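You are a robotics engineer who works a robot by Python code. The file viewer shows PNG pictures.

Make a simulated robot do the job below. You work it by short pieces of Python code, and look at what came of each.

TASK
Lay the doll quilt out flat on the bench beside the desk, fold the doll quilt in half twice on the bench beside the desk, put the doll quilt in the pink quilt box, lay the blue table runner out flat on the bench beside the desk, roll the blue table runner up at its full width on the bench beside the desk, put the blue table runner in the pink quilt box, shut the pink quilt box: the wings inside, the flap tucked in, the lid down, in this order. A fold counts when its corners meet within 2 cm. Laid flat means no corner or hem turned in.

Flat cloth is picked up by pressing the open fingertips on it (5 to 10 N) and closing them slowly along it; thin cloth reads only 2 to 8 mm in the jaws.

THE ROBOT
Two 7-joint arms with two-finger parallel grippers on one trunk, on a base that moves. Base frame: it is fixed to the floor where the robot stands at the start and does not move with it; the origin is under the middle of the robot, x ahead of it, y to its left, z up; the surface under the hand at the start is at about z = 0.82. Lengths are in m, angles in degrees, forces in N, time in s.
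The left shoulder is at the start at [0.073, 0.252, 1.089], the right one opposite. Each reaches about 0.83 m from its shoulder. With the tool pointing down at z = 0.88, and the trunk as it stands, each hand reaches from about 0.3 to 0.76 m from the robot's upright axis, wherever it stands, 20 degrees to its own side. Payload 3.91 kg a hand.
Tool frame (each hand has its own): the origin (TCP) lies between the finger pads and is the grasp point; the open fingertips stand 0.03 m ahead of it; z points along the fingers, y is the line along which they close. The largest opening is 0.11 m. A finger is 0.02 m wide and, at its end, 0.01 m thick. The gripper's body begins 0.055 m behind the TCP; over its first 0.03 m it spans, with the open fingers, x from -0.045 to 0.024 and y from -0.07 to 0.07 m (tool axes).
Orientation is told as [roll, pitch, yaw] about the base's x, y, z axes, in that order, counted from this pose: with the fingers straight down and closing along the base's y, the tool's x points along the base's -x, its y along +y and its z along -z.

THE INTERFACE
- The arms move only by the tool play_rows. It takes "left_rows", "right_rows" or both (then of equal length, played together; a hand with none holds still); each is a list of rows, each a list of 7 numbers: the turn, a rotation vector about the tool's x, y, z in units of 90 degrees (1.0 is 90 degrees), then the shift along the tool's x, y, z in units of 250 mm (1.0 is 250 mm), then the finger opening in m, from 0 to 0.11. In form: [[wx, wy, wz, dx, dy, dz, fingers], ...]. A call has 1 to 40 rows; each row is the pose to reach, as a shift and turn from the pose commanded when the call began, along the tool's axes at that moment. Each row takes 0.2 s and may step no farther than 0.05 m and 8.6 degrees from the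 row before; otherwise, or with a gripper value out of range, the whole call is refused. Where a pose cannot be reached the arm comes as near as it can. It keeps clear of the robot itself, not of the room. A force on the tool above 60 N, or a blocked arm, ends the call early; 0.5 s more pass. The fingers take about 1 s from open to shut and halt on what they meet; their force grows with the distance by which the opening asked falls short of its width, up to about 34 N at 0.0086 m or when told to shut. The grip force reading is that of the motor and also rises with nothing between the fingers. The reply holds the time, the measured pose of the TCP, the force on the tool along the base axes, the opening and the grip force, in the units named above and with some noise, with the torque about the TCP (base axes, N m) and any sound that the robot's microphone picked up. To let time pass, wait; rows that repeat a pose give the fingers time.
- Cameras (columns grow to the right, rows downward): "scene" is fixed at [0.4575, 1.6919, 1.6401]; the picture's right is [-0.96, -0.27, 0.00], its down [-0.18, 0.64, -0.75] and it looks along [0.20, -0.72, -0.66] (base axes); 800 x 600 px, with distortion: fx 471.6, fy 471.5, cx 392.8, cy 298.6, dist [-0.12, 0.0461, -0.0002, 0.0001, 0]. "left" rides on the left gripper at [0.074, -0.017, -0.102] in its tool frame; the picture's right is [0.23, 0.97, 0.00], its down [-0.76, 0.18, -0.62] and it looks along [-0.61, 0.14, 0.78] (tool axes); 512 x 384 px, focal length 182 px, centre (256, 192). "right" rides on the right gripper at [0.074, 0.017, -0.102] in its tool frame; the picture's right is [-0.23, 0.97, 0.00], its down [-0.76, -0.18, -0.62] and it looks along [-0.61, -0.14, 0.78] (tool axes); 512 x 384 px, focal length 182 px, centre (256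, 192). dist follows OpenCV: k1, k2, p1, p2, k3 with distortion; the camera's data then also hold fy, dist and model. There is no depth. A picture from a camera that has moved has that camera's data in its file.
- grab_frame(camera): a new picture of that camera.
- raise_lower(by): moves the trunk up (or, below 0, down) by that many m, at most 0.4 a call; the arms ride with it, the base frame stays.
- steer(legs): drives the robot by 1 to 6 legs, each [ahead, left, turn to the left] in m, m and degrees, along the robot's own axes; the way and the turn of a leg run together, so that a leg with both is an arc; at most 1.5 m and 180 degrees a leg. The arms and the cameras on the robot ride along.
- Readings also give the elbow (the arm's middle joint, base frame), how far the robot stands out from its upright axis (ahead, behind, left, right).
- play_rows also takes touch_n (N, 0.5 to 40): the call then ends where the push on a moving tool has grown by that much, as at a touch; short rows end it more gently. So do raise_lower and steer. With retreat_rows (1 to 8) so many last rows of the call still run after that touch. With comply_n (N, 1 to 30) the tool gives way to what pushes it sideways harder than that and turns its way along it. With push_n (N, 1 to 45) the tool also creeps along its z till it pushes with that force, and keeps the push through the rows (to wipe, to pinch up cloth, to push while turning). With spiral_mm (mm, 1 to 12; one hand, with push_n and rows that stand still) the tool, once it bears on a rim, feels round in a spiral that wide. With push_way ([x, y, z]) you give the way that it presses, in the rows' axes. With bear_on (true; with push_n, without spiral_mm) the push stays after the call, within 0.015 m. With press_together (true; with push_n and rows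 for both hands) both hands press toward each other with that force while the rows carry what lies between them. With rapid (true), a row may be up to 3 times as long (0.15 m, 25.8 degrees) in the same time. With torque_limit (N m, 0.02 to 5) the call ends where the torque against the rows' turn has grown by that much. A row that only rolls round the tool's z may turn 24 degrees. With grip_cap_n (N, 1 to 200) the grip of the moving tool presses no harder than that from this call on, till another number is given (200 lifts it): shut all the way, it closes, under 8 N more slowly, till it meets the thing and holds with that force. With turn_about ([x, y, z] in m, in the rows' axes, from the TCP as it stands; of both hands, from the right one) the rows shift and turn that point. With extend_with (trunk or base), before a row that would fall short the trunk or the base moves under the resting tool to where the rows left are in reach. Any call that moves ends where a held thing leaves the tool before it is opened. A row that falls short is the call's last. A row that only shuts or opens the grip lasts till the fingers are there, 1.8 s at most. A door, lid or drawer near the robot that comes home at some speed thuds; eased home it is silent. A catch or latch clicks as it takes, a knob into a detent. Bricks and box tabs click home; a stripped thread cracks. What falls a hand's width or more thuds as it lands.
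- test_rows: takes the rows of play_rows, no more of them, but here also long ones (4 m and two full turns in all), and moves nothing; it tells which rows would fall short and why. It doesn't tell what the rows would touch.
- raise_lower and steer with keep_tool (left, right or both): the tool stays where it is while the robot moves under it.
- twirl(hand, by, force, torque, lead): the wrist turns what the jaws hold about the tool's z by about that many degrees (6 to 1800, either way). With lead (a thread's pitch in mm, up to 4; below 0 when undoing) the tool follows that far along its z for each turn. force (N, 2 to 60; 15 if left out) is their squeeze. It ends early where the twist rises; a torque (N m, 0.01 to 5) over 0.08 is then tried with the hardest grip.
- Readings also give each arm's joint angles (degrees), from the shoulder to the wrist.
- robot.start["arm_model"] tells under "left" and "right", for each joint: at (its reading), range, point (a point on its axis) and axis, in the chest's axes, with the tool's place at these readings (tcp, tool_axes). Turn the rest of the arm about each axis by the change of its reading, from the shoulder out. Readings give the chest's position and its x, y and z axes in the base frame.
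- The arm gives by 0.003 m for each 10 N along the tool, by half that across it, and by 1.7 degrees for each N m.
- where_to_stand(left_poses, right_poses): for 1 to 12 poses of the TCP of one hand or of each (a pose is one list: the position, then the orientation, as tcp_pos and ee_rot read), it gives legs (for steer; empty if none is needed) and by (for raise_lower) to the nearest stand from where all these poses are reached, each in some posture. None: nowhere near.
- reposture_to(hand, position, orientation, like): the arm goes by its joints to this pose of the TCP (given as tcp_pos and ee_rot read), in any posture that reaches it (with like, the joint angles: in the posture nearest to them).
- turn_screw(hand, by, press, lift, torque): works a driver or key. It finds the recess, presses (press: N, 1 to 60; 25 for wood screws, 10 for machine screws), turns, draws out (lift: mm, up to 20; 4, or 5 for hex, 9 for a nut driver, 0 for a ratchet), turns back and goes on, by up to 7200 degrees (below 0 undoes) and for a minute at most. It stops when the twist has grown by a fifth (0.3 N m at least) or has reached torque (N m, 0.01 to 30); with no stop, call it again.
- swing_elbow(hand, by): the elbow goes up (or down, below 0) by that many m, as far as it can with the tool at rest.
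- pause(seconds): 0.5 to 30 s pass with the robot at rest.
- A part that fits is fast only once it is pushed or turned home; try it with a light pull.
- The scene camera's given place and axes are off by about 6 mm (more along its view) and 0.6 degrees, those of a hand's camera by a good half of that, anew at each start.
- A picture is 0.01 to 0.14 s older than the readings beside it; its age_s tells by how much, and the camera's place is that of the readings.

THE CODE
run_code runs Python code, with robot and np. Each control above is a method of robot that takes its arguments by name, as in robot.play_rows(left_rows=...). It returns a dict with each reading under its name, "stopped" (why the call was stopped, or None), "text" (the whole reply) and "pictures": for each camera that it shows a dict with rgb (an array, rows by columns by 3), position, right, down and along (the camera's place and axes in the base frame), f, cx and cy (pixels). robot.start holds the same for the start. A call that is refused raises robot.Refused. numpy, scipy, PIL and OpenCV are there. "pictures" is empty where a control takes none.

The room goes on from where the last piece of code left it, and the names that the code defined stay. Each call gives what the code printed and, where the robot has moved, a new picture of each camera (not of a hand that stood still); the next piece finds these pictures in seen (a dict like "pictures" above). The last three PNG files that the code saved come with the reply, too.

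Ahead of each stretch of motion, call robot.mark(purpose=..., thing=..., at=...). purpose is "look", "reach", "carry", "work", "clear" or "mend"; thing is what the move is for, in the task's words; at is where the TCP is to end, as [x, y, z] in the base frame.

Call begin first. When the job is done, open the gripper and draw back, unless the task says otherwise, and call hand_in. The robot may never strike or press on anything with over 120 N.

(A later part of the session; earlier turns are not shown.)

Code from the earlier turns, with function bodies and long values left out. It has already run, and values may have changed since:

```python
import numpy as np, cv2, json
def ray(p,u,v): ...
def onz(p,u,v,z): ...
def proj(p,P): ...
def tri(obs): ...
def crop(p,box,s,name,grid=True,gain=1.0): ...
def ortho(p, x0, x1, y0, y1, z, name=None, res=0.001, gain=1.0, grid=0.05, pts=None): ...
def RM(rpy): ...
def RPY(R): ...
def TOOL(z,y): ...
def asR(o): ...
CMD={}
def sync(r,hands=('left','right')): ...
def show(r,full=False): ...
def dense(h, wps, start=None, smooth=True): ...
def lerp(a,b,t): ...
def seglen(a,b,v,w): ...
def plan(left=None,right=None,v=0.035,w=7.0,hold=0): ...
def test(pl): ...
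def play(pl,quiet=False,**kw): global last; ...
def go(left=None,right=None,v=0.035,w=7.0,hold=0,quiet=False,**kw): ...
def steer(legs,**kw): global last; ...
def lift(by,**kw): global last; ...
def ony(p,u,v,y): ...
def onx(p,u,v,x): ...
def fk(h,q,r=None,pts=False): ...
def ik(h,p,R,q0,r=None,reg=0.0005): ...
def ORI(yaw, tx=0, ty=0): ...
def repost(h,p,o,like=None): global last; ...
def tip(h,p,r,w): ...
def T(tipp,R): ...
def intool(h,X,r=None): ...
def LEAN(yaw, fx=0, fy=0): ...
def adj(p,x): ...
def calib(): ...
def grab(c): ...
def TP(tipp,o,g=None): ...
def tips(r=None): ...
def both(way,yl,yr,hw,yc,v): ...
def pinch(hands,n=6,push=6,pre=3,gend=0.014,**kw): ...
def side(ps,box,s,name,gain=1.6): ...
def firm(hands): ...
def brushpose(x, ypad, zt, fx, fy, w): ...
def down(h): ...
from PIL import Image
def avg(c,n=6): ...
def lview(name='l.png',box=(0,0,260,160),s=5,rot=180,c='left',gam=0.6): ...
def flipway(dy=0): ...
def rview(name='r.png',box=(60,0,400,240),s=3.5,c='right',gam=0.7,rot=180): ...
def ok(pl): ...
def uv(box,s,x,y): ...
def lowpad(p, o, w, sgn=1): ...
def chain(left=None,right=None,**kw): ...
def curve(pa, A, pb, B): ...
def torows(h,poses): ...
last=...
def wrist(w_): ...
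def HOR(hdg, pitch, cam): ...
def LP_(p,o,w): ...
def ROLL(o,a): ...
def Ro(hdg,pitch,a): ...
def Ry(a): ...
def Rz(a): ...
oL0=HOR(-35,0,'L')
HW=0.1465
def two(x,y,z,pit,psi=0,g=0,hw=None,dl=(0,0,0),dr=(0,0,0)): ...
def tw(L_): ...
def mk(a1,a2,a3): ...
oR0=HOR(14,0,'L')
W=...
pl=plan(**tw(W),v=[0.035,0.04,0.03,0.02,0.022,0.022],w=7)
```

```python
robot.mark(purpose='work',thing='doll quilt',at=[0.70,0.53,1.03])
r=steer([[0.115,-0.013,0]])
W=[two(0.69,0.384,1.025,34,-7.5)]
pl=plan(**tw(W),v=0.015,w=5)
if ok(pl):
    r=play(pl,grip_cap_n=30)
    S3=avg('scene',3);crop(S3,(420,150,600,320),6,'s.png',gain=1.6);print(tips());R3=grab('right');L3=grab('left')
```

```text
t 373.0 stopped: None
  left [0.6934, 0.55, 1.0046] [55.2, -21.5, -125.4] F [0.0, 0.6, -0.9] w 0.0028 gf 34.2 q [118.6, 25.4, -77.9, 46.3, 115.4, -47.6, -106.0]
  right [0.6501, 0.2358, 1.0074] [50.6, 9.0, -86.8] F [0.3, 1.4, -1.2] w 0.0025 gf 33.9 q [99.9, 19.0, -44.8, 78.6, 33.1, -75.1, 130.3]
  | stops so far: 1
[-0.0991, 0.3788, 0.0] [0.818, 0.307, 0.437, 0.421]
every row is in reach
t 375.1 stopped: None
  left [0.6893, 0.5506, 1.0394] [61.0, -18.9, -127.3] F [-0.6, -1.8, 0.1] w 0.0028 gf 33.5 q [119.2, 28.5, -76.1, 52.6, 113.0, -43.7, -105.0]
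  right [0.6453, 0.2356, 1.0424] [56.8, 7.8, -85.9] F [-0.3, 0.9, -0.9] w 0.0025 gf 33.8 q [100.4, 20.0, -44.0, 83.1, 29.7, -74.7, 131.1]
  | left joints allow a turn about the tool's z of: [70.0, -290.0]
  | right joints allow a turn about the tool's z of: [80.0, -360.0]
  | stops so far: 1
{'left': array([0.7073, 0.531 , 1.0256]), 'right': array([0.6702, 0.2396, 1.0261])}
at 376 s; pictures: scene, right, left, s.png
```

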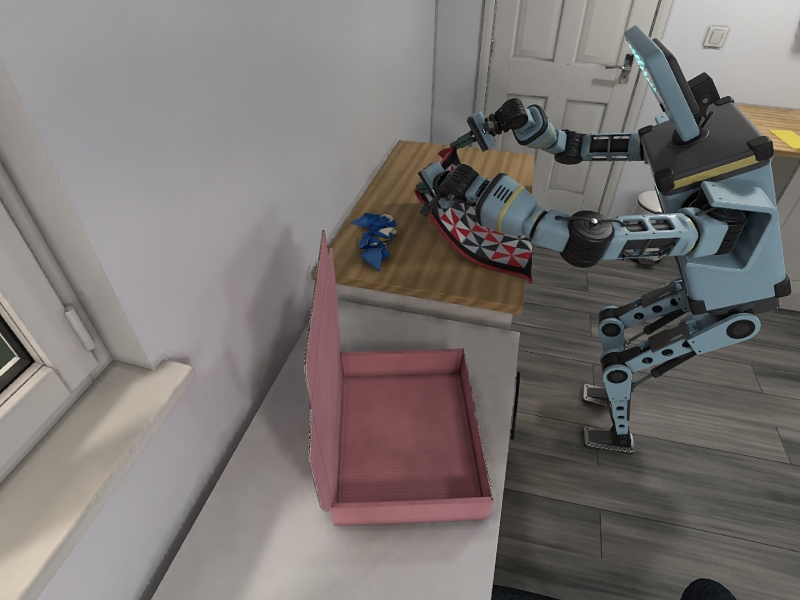

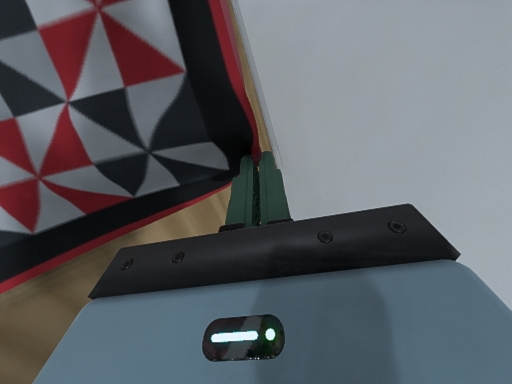

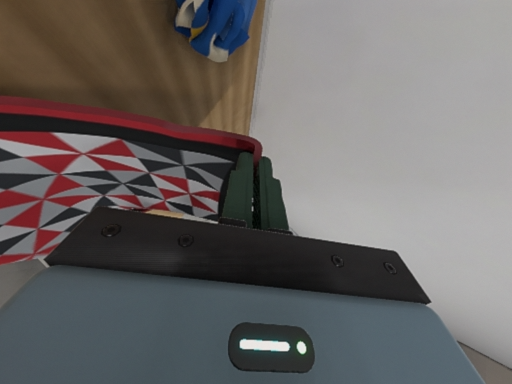

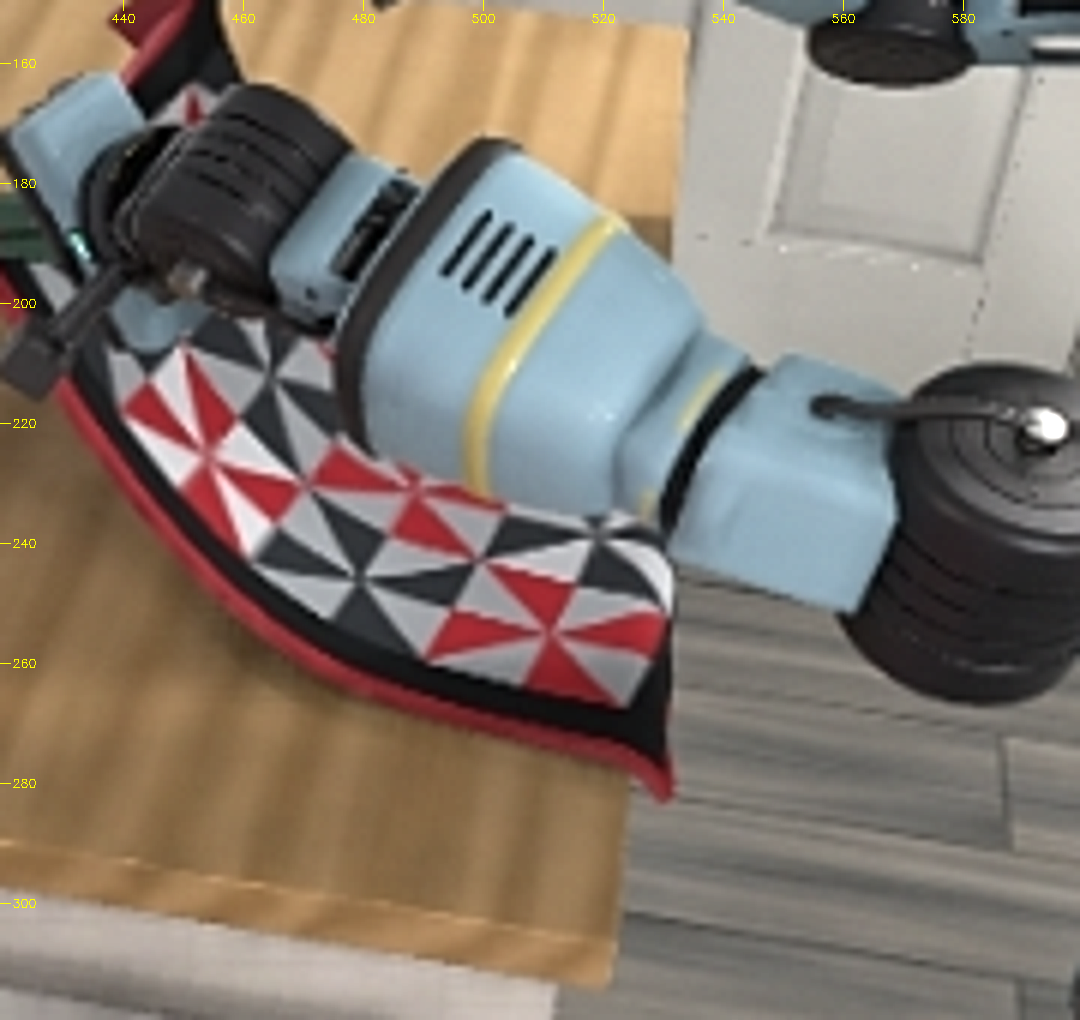

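```python
crop(S3,(490,225,545,290),14,'s.png',gain=1.6)
a1=onz(S3,511.2,255,0.827);a2=onz(S3,519,237.6,0.827);print(a1,a2,np.linalg.norm(a1-a2),np.degrees(np.arctan2(*(a1-a2)[:2])))
print(onz(S3,523.5,267.3,0.827),onz(S3,490,260,0.827),onz(S3,499,243,0.827))
```

```text
[0.4287 0.5001 0.827 ] [0.4123 0.3992 0.827 ] 0.10222104872840294 9.223637694286488
[0.3892 0.5517 0.827 ] [0.487  0.5421 0.827 ] [0.4702 0.4464 0.827 ]
at 376 s; pictures: s.png
```

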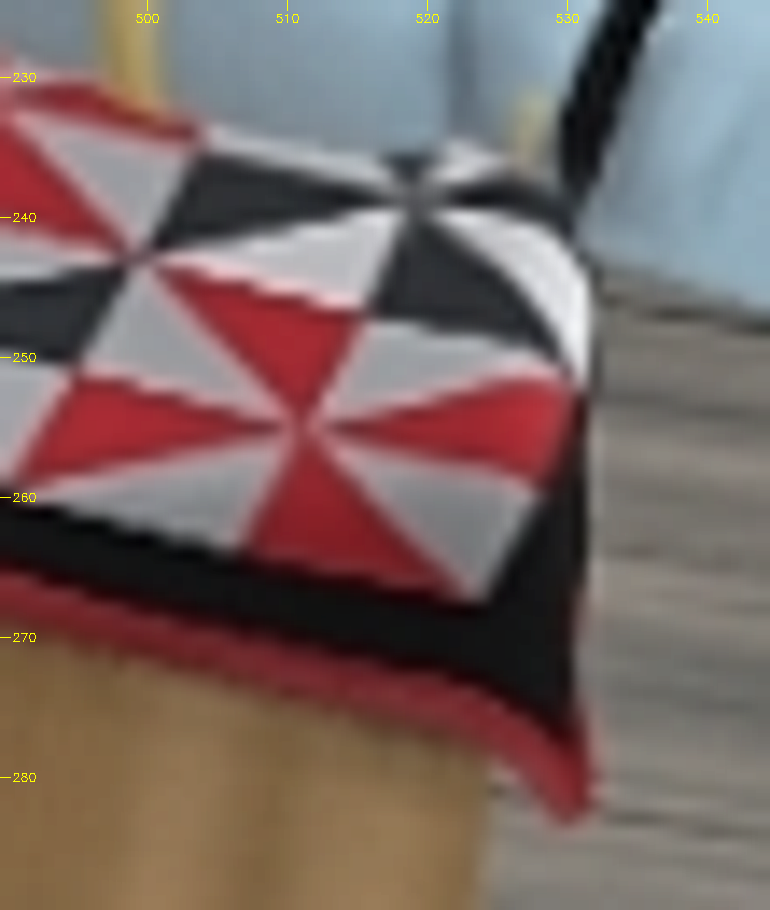

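```python
W=[two(0.688,0.384,1.078,32,-7.5)]
pl=plan(**tw(W),v=0.012,w=5)
if ok(pl):
    robot.mark(purpose='work',thing='doll quilt',at=[float(x) for x in W[-1][0][0]])
    r=play(pl,grip_cap_n=30)
    S3=avg('scene',3);crop(S3,(470,215,545,290),12,'s.png',gain=1.6);print(tips());R3=grab('right');L3=grab('left')
```

```text
every row is in reach
t 377.1 stopped: None
  left [0.6873, 0.55, 1.0919] [63.0, -17.8, -128.2] F [-0.5, 0.1, 0.0] w 0.0028 gf 34.3 q [124.9, 28.7, -77.5, 52.7, 114.2, -45.1, -103.2]
  right [0.6424, 0.2338, 1.0953] [58.8, 7.2, -85.5] F [0.8, 1.0, -0.1] w 0.0025 gf 34.3 q [105.9, 19.4, -43.3, 82.5, 31.3, -77.7, 130.0]
  | left joints allow a turn about the tool's z of: [70.0, -290.0]
  | right joints allow a turn about the tool's z of: [80.0, -350.0]
  | stops so far: 1
{'left': array([0.7057, 0.5302, 1.0789]), 'right': array([0.6678, 0.2378, 1.0799])}
at 377 s; pictures: scene, right, left, s.png
```

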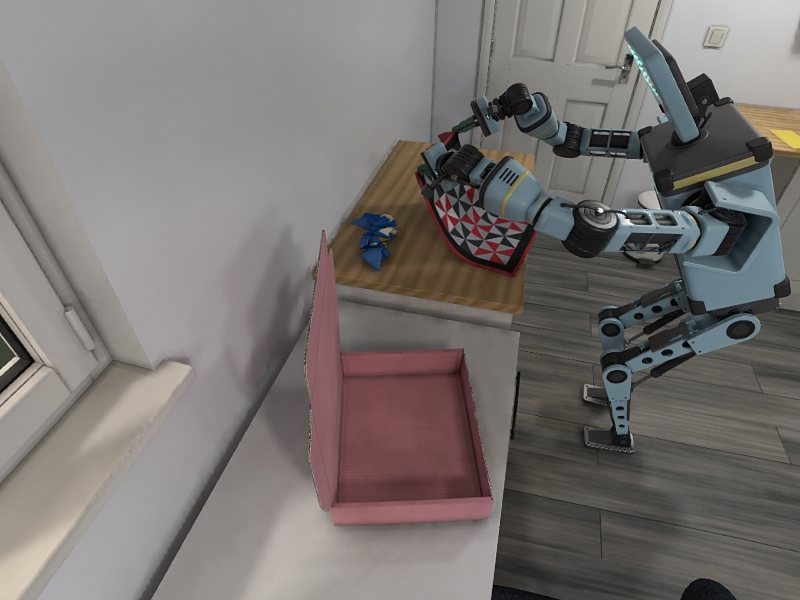

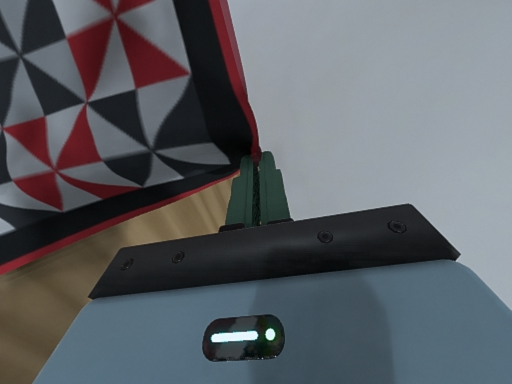

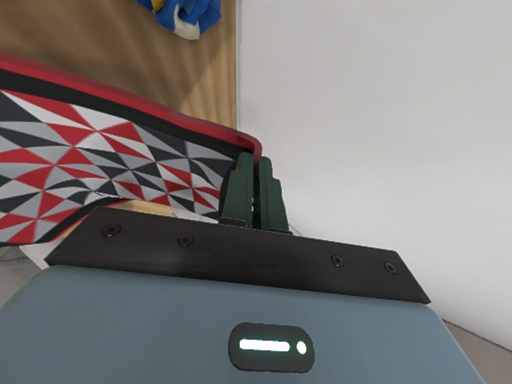

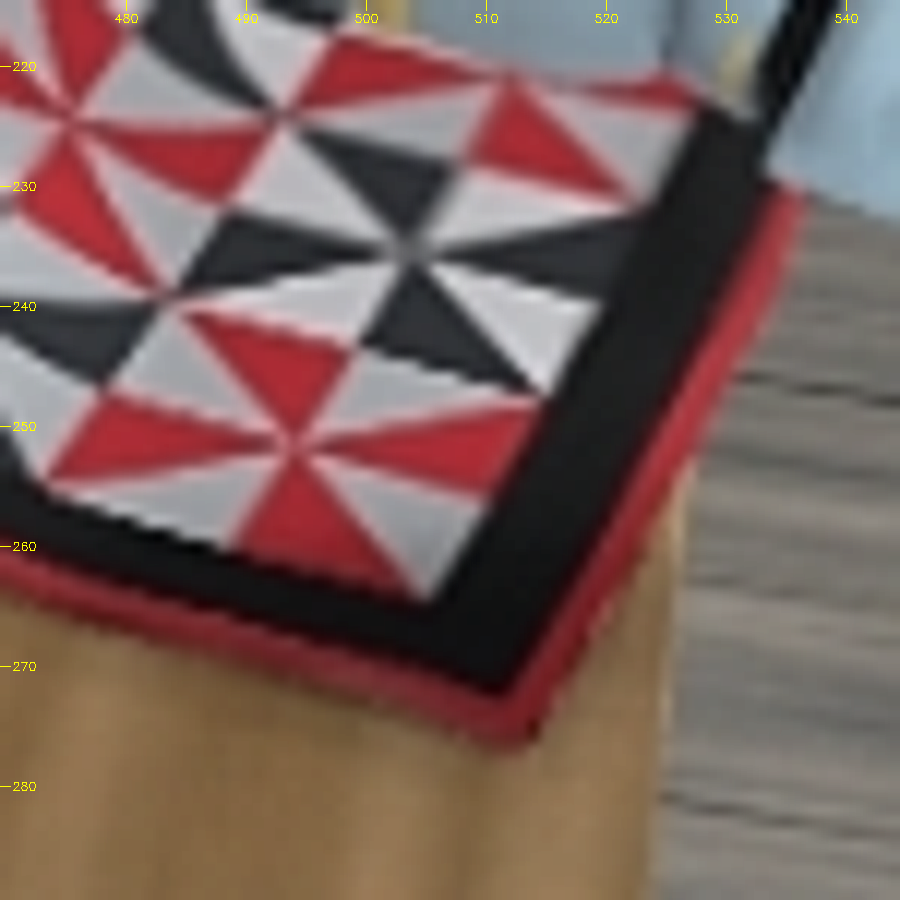

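```python
c1=onz(S3,494,251.6,0.827);c2=onz(S3,503.7,235.3,0.827);c3=onz(S3,512,220.8,0.827);bk=onz(S3,505,264.6,0.827);b5=onz(S3,483,239,0.827);b6=onz(S3,493,224.3,0.827)
print(c1,c2,c3,bk,b5,b6)
e=(c1-c3);print(np.linalg.norm(e),np.degrees(np.arctan2(e[0],e[1])));e/=np.linalg.norm(e);f=np.array([e[1],-e[0],0])
Sc=c2+0.187*e-0.0885*f;Ic=c2-0.187*e-0.0885*f;print('S',Sc,'I',Ic,onz(S3,513.5,275.5,0.826))
```

```text
[0.4802 0.4964 0.827 ] [0.4601 0.3992 0.827 ] [0.4413 0.3044 0.827 ] [0.4423 0.553  0.827 ] [0.5206 0.4377 0.827 ] [0.4997 0.3434 0.827 ]
0.19588432036985667 11.460815657287634
S [0.4105 0.6001 0.827 ] I [0.3362 0.2335 0.827 ] [0.4143 0.5967 0.826 ]
at 377 s; pictures: none, as the robot has not moved
```

```python
W=[two(0.688,0.384,1.078,31,-7.5,dl=(0,0,0.004),dr=(0.004,0,0.026))]
pl=plan(**tw(W),v=0.01,w=5)
if ok(pl):
    robot.mark(purpose='work',thing='doll quilt',at=[float(x) for x in W[-1][1][0]])
    r=play(pl,grip_cap_n=30)
    S3=avg('scene',3);crop(S3,(470,205,545,280),12,'s.png',gain=1.6);print(tips());R3=grab('right');L3=grab('left')
```

```text
every row is in reach
t 378.5 stopped: None
  left [0.6875, 0.5499, 1.0948] [63.8, -17.4, -128.4] F [0.0, -1.3, -0.1] w 0.0028 gf 34.4 q [124.7, 28.7, -77.1, 52.8, 114.0, -44.6, -103.6]
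  right [0.647, 0.235, 1.1196] [59.9, 7.2, -85.3] F [-0.1, 0.2, 0.7] w 0.0025 gf 33.8 q [108.4, 18.3, -42.4, 80.4, 31.6, -78.0, 128.6]
  | left joints allow a turn about the tool's z of: [70.0, -290.0]
  | right joints allow a turn about the tool's z of: [80.0, -340.0]
  | stops so far: 1
{'left': array([0.7061, 0.5301, 1.0822]), 'right': array([0.6727, 0.239 , 1.1047])}
at 379 s; pictures: scene, right, s.png
```

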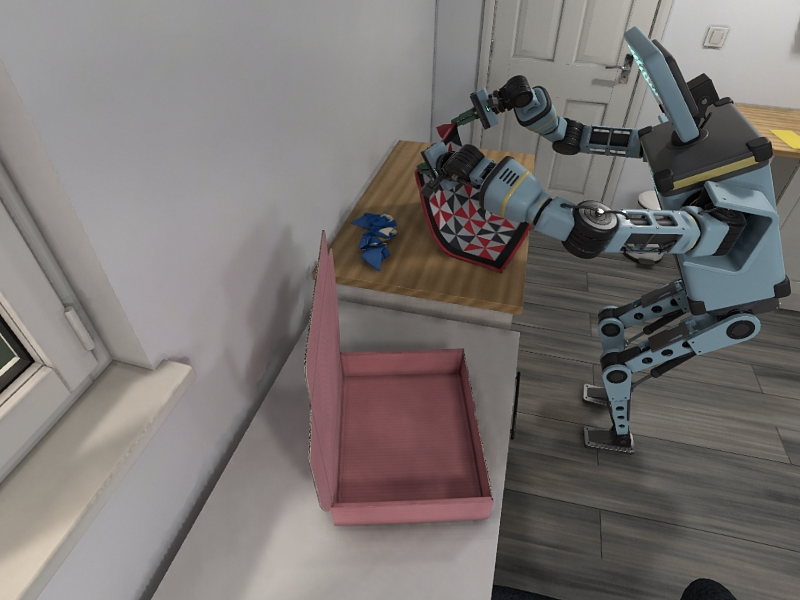

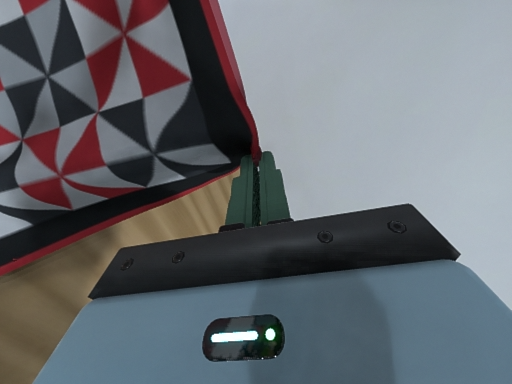

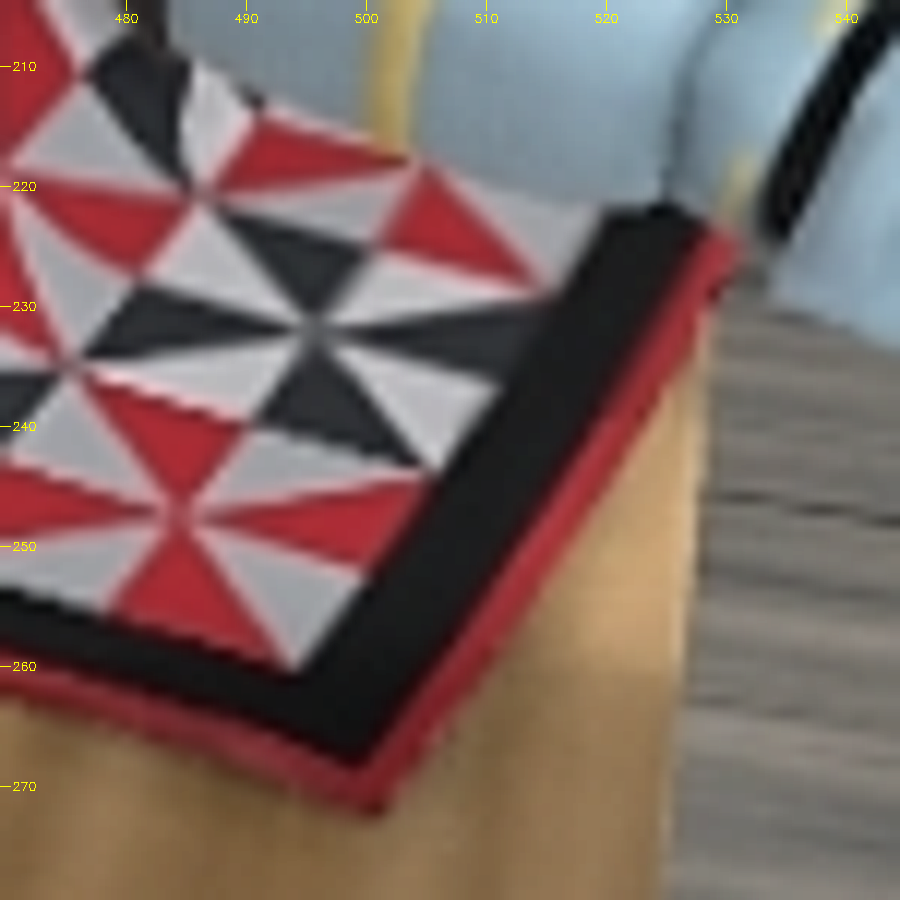

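```python
c1=onz(S3,484.3,247.6,0.827);c2=onz(S3,495.6,232,0.827);c3=onz(S3,504.8,217.7,0.827);bk=onz(S3,494.3,260.5,0.827)
print(c1,c2,c3,bk)
e=(c1-c3);print(np.linalg.norm(e),np.degrees(np.arctan2(e[0],e[1])));e/=np.linalg.norm(e);f=np.array([e[1],-e[0],0])
Sc=c2+0.187*e-0.0885*f;Ic=c2-0.187*e-0.0885*f;print('S',Sc,'I',Ic,onz(S3,501.3,271.3,0.826))
```

```text
[0.511  0.4833 0.827 ] [0.4868 0.3871 0.827 ] [0.4661 0.2913 0.827 ] [0.4745 0.5412 0.827 ]
0.19717237874569452 13.161662244500137
S [0.4432 0.5893 0.827 ] I [0.358  0.2251 0.827 ] [0.4496 0.5864 0.826 ]
at 379 s; pictures: none, as the robot has not moved
```

```python
psi=-13.3;e=Rz(psi)@[0,1,0];f=Rz(psi)@[1,0,0];Sc=np.array([0.446,0.588,0]);M0=Sc-0.187*e
def f1(ff,h,pl_,pr_,ee=0.033,dfr=-0.008):
    c=M0+ff*f+ee*e+[0,0,0.8204+h]
    return TP(c+HW*e,Rz(psi)@Ry(pl_)@oL0,0),TP(c-HW*e+dfr*f,Rz(psi)@Ry(pr_)@oR0,0)
W=[f1(0.283,0.215,34,34,0.04,0),f1(0.22,0.205,32,30,0.036),f1(0.14,0.165,30,26),f1(0.07,0.10,30,22),f1(0.035,0.042,34,22)]
pl=plan(**tw(W),v=0.02,w=5)
if ok(pl):
    robot.mark(purpose='work',thing='doll quilt',at=[float(x) for x in W[-1][0][0]])
    r=play(pl,grip_cap_n=30)
    S3=avg('scene',3);crop(S3,(420,170,570,290),7,'s.png',gain=1.6);print(tips());R3=avg('right',2);L3=avg('left',2)
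    crop(L3,(130,20,370,230),5,'l.png',gain=1.5);crop(R3,(130,20,370,230),5,'r.png',gain=1.5)
```

```text
every row is in reach
t 384.0 stopped: None
  left [0.461, 0.5942, 0.8752] [61.3, -18.7, -133.4] F [-0.5, -1.3, -0.3] w 0.0028 gf 34.6 q [99.9, 66.0, -85.9, 111.0, 99.2, -17.4, -93.9]
  right [0.3737, 0.2889, 0.8743] [68.9, 5.2, -90.5] F [0.0, 0.9, 0.6] w 0.0025 gf 34.3 q [53.4, 22.6, -56.6, 134.7, -26.6, -89.2, 150.1]
  | left joints allow a turn about the tool's z of: [80.0, -320.0]
  | right joints allow a turn about the tool's z of: [60.0, -360.0]
  | stops so far: 1
{'left': array([0.4769, 0.5728, 0.8616]), 'right': array([0.4017, 0.2896, 0.8635])}
at 384 s; pictures: scene, right, left, s.png, l.png, r.png
```

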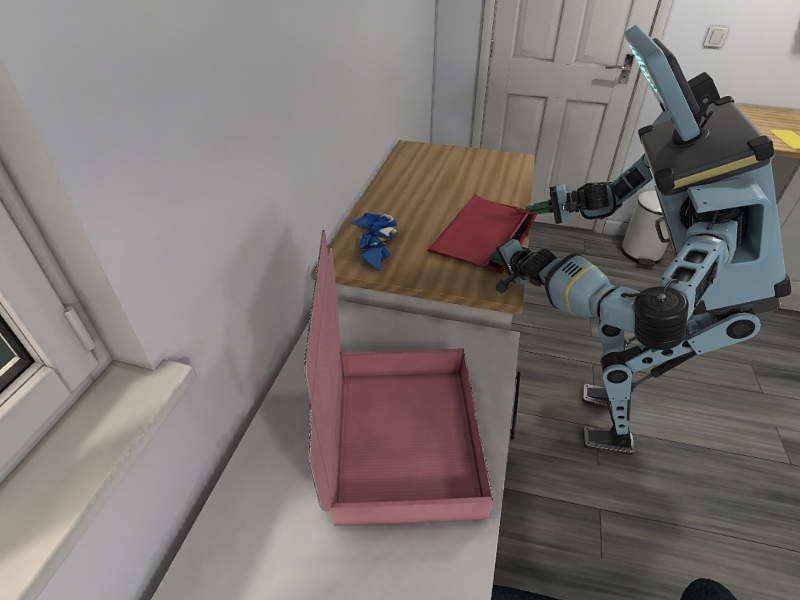

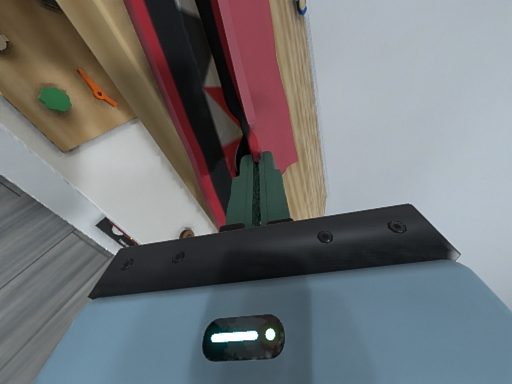

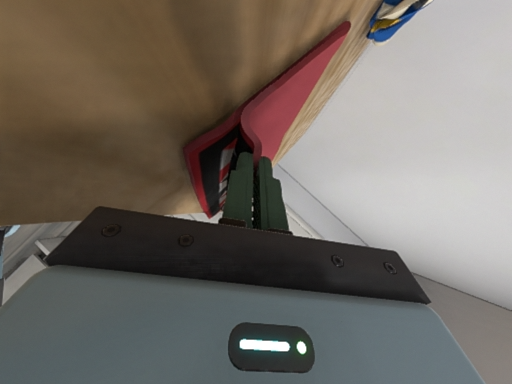

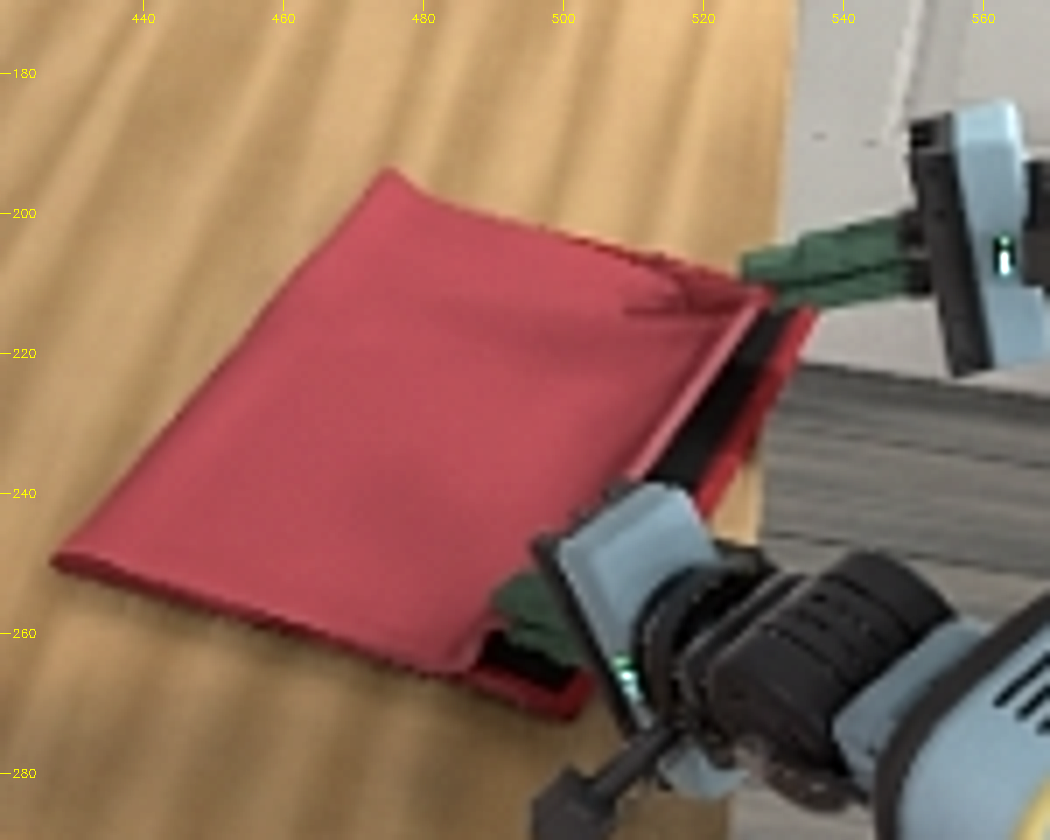

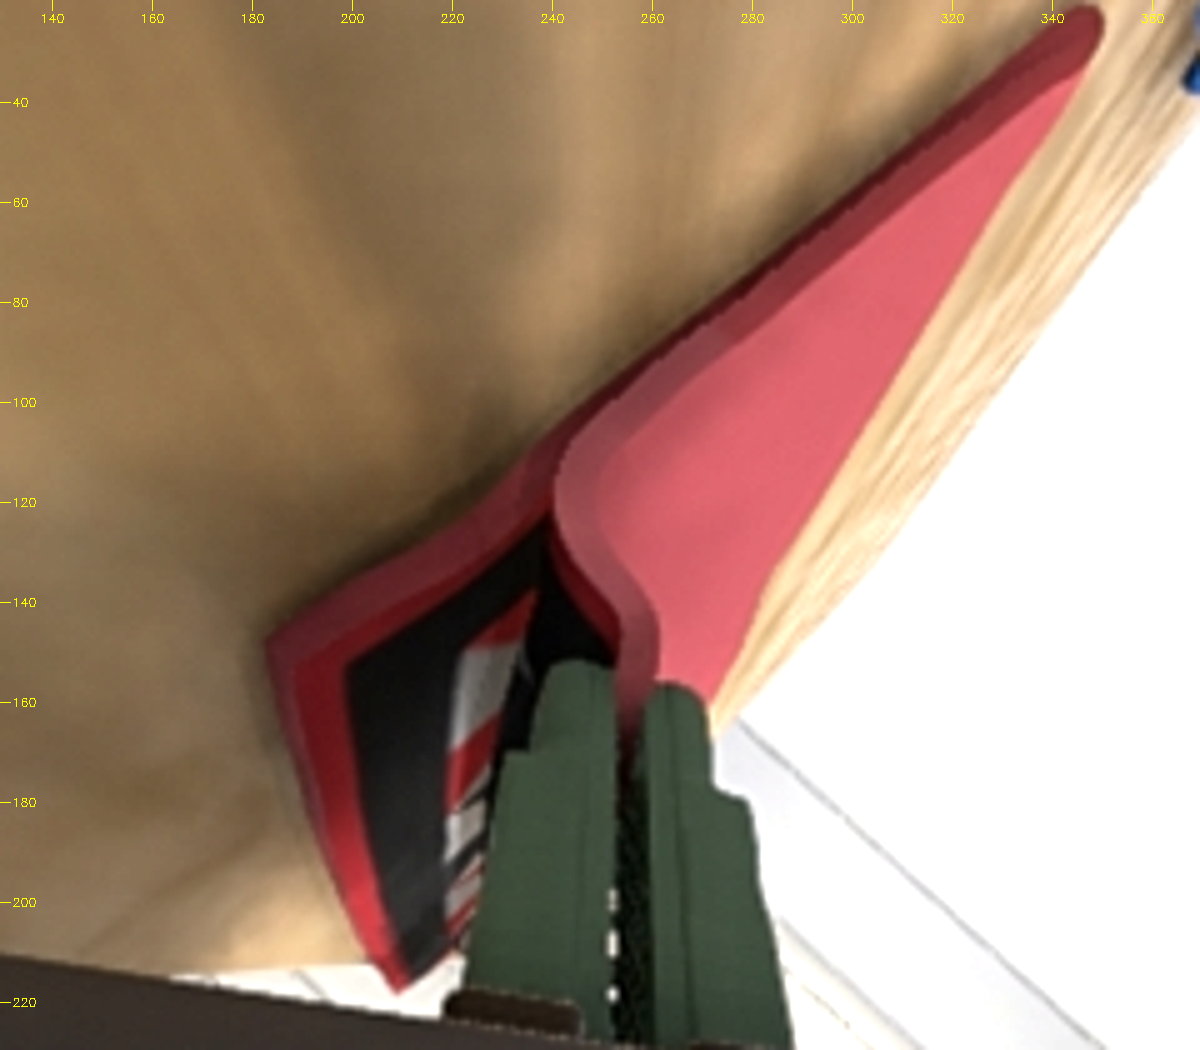

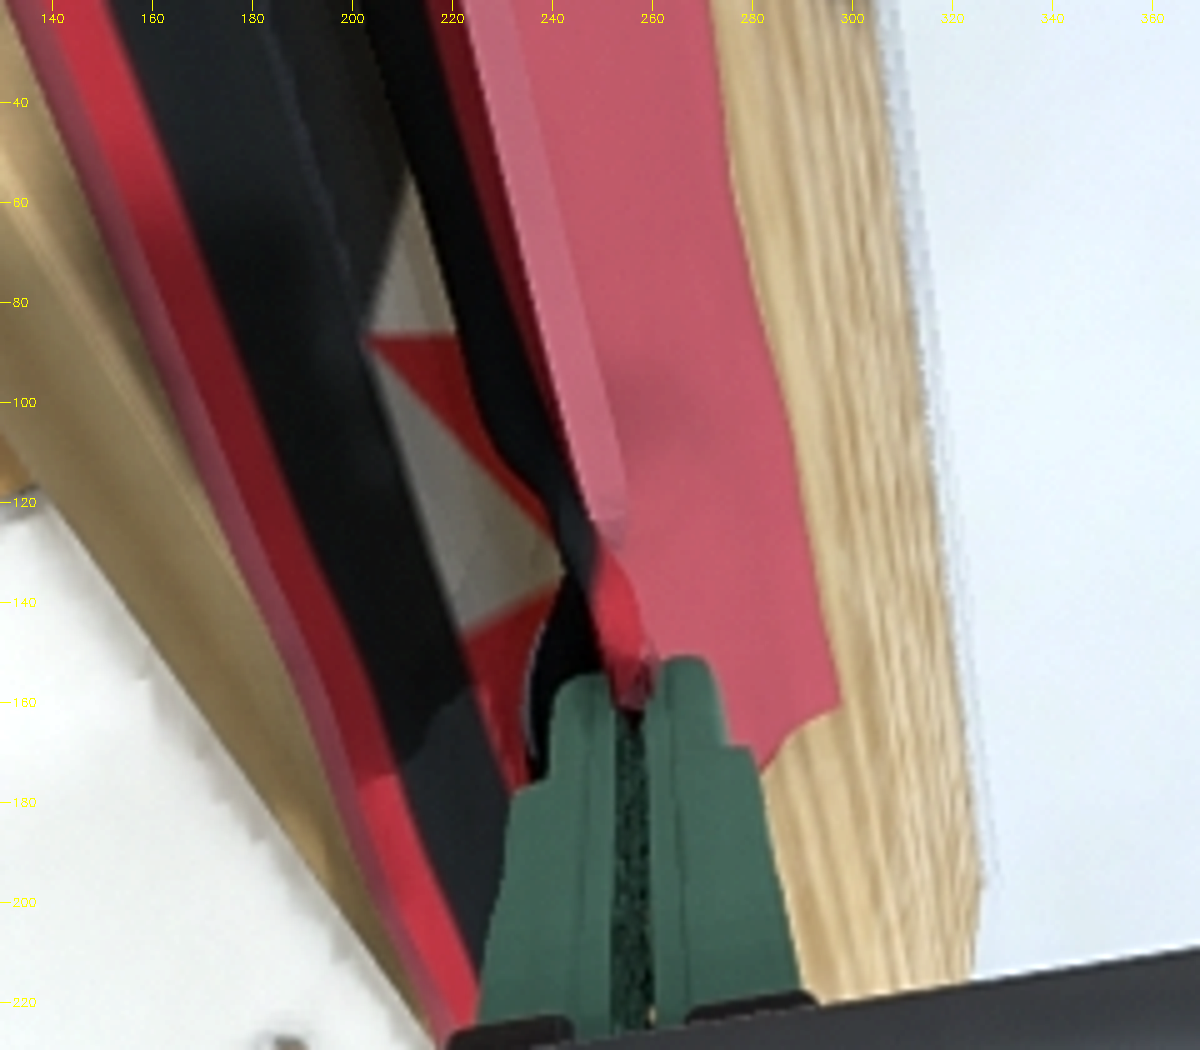

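```python
Sm=tri([(L3,184,148),(S3,501.3,271.3)]);print('S',Sm)
CL=tri([(L3,348.5,22),(S3,427,250)]);print('crease L',CL)
CR=tri([(R3,297,160),(S3,475,193.6)]);print('crease R',CR)
Im=tri([(L3,209,218),(S3,536.5,214)]);print('I',Im)
print('blockpt',tri([(R3,202.5,87),(S3,515,229.5)]),onz(R3,202.5,87,0.827),onz(R3,222,146,0.827))
for nm,q in(('S',Sm[0]),('CL',CL[0]),('CR',CR[0]),('I',Im[0]),('tl',tips()['left']),('tr',tips()['right'])): print(nm,round((q-Sc)@f,4),round((q-Sc)@e,4))
for q in[(140,40),(160,90),(180,140),(200,185)]:
    p_=onz(R3,*q,0.824);print(round((p_-Sc)@f,4),round((p_-Sc)@e,4))
```

```text
S (array([0.4483, 0.5376, 0.7898]), [0.0009, 0.0009])
crease L (array([0.6769, 0.538 , 0.8222]), [0.0019, 0.0019])
crease R (array([0.5816, 0.1865, 0.8439]), [0.0006, 0.0006])
I (array([0.3601, 0.2201, 0.8164]), [0.0029, 0.0029])
blockpt (array([0.428 , 0.3534, 0.8262]), [0.0004, 0.0004]) [0.4276 0.3532 0.827 ] [0.4183 0.3049 0.827 ]
S 0.0138 -0.0485
CL 0.2362 0.0044
CR 0.2243 -0.3595
I 0.001 -0.3778
tl 0.0336 -0.0077
tr 0.0255 -0.3006
-0.0043 -0.207
-0.004 -0.2336
-0.0036 -0.2662
-0.0013 -0.3034
at 384 s; pictures: none, as the robot has not moved
```

```python
Sm=onz(L3,184,148,0.824);print(Sm,(Sm-Sc)@f,(Sm-Sc)@e)
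W=[f1(0.018,0.024,36,20,dfr=-0.009)]
pl=plan(**tw(W),v=0.008,w=5)
if ok(pl):
    robot.mark(purpose='work',thing='doll quilt',at=[float(x) for x in W[-1][0][0]])
    r=play(pl,grip_cap_n=30,quiet=True)
    S3=avg('scene',3);crop(S3,(480,185,560,285),9,'s.png',gain=1.6);print(tips());R3=avg('right',2);L3=avg('left',2)
    crop(L3,(170,90,310,230),7,'l.png',gain=1.5);crop(R3,(170,90,310,230),7,'r.png',gain=1.5)
```

```text
[0.4469 0.6053 0.824 ] -0.0031331735629442944 0.01699418070205826
every row is in reach
{'left': array([0.4601, 0.5761, 0.8433]), 'right': array([0.3848, 0.2952, 0.8433])}
at 385 s; pictures: scene, right, left, s.png, l.png, r.png
```

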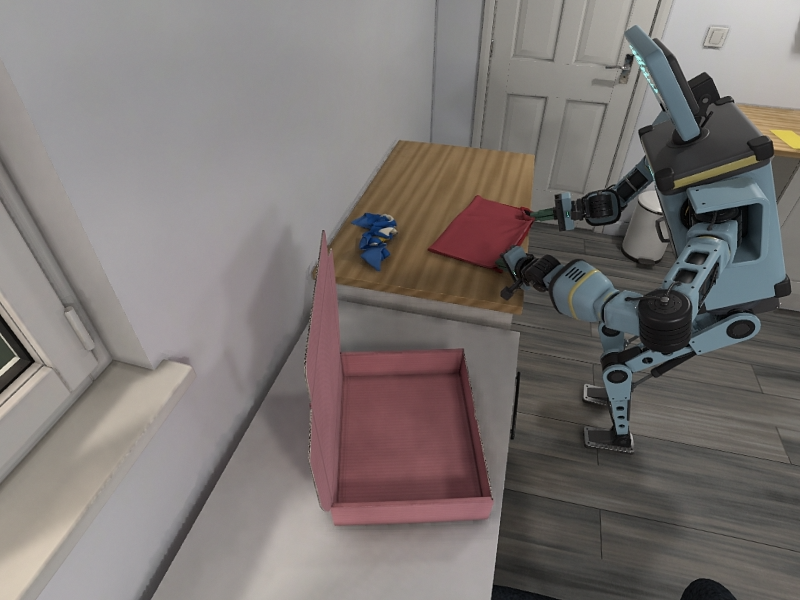

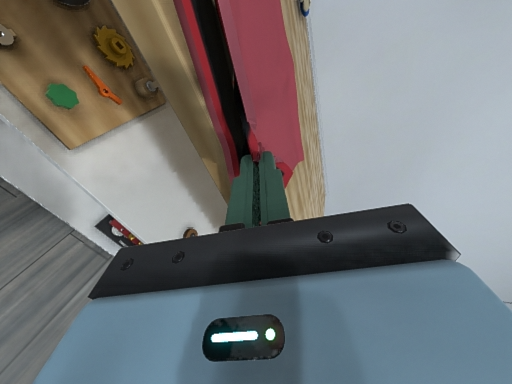

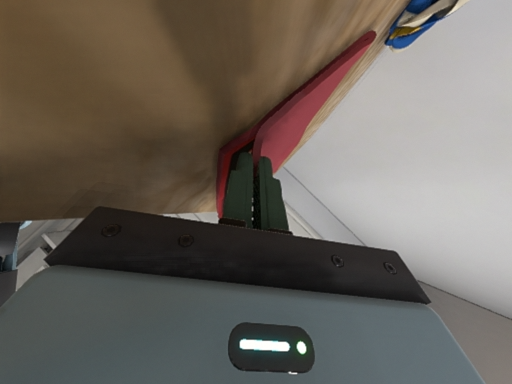

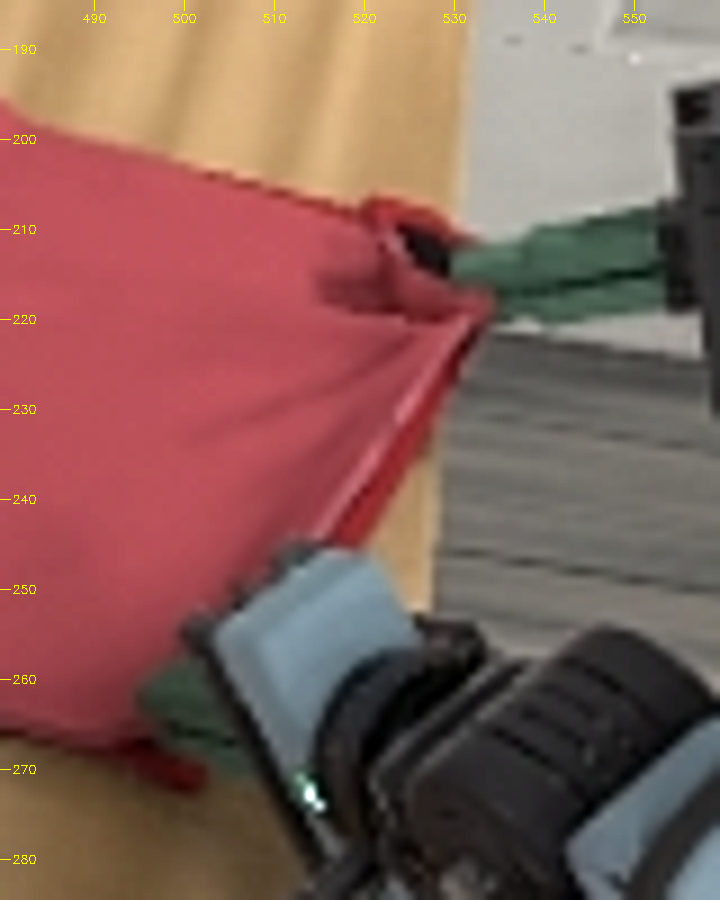

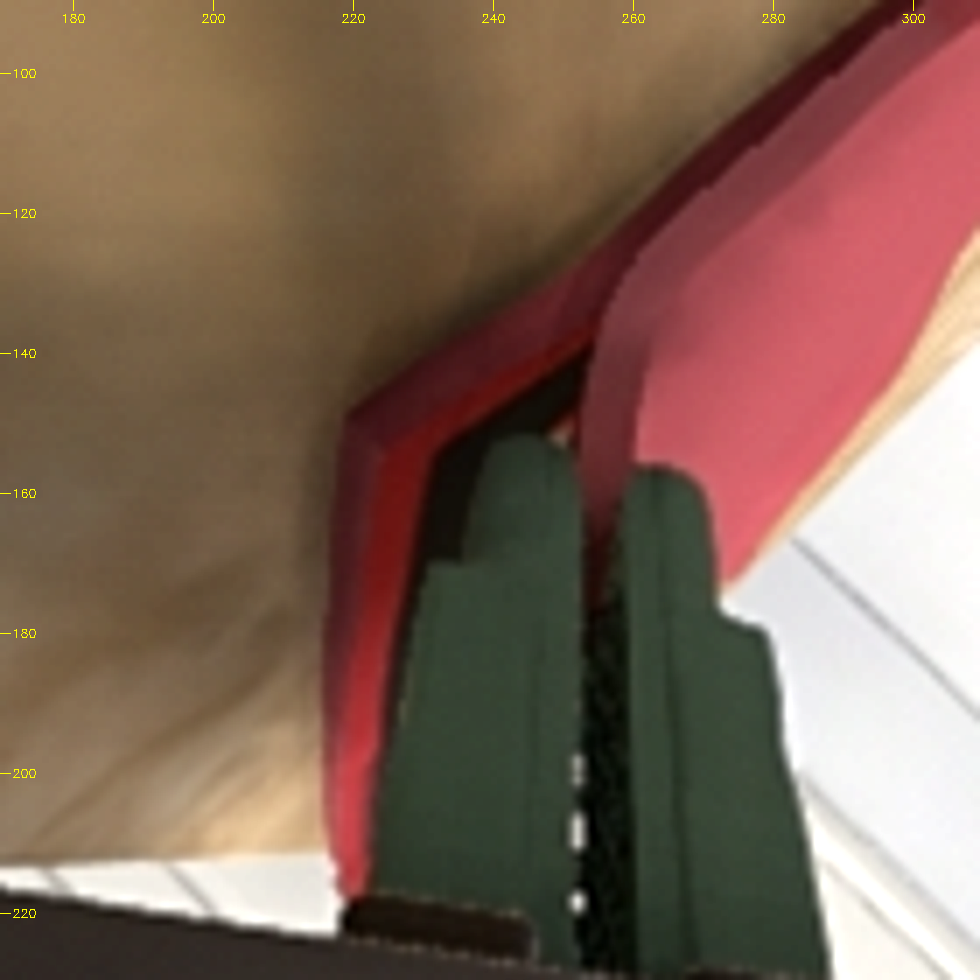

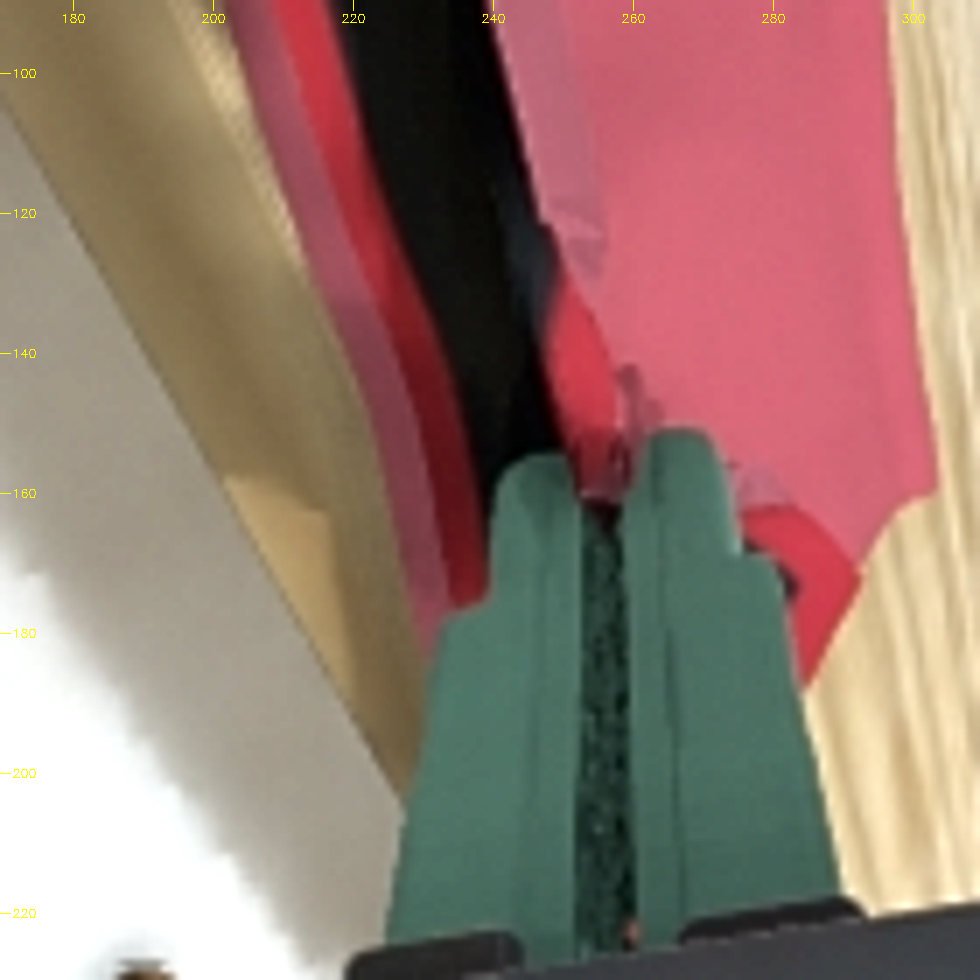

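```python
def rel(h,w,back,up=0.0):
    p,R_,g=CMD[h];t=p+0.03*R_[:,2];s=1 if R_[2,1]>0 else -1
    t1=t+s*R_[:,1]*(w-0.003)/2;hd_=R_[:,2].copy();hd_[2]=0;hd_/=np.linalg.norm(hd_)
    return [TP(t1,R_,w),TP(t1-hd_*back+[0,0,up],R_,w)]
lw=rel('left',0.022,0.04,0.002);rw=rel('right',0.022,0.04,0.0)
lw+=[TP(lw[-1][0]+0.03*lw[-1][1][:,2]+[-0.015,0.015,0.02],lw[-1][1],0.04)]
rw+=[TP([0.335,0.245,0.865],HOR(5,18,'L'),0.04)]
pl=plan(left=lw,right=rw,v=[0.006,0.014,0.025],w=5)
if ok(pl):
    robot.mark(purpose='clear',thing='doll quilt',at=[float(x) for x in lw[-1][0]])
    r=play(pl)
    S3=avg('scene',3);crop(S3,(420,180,560,285),7,'s.png',gain=1.6);print(tips());R3=avg('right',2);L3=avg('left',2)
    crop(L3,(150,20,370,200),5,'l.png',gain=1.5);crop(R3,(170,60,330,220),6,'r.png',gain=1.5)
```

```text
right hand would fall short: row 7, 8 (row 7: joint 4 at its end (1 is at the shoulder); short by 0.014 m and 2.0 degrees; the last pose is in reach with the trunk moved by 0.05 m; with extend_with the robot looks for a place from which the rows are in reach)
at 385 s; pictures: scene
```

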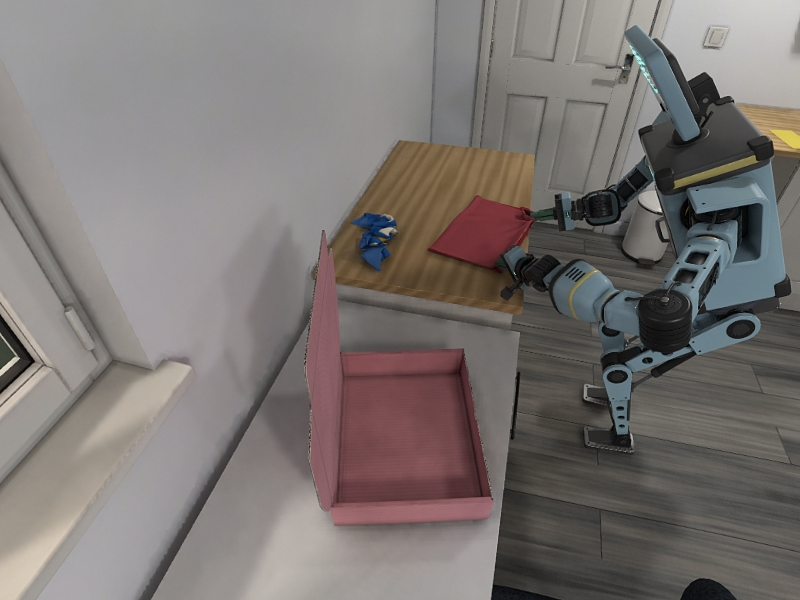

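```python
S_=avg('scene',4);Image.fromarray(S_['rgb']).save('s.png')
L=avg('left',4);R=avg('right',4)
Image.fromarray(np.hstack([L['rgb'],R['rgb']])).resize((2048,768),Image.LANCZOS).save('lr.png')
crop(S_,(300,140,560,300),4,'sc.png')
print(last['text'])
```

```text
time_s: 385.3
left_tcp_pos: [0.4447, 0.5975, 0.8576]
left_ee_rot: [59.6, -19.8, -133.0]
left_force: [-0.2, -0.1, -0.1]
left_moment: [-0.07, -0.02, 0.03]
left_gripper_width: 0.0028
left_finger_force: 34.3
left_joint angles: [98.1, 67.4, -86.6, 112.6, 98.4, -17.1, -93.5]
left_elbow: [0.1236, 0.9302, 1.021]
right_tcp_pos: [0.3565, 0.2946, 0.8532]
right_ee_rot: [70.7, 4.7, -90.4]
right_force: [0.5, 0.7, 0.4]
right_moment: [0.01, 0.08, -0.04]
right_gripper_width: 0.0025
right_finger_force: 33.6
right_joint angles: [49.6, 23.4, -60.0, 134.3, -33.6, -86.8, 152.3]
right_elbow: [0.0938, 0.0235, 0.791]
left joints allow a turn about the tool's z of: [80.0, -320.0]
right joints allow a turn about the tool's z of: [50.0, -360.0]
trunk travel left (down, up): [-0.346, 0.168]
robot x, y, heading: [-0.0987, 0.3788, 0.0]
stands out: [0.569, 0.307, 0.617, 0.434]
chest position: [-0.0386, 0.3809, 1.0936]
chest axes: [[0.8578, 0.0009, -0.514], [-0.0011, 1.0, -0.0001], [0.514, 0.0006, 0.8578]]
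stops so far: 1
at 385 s; pictures: s.png, sc.png
```

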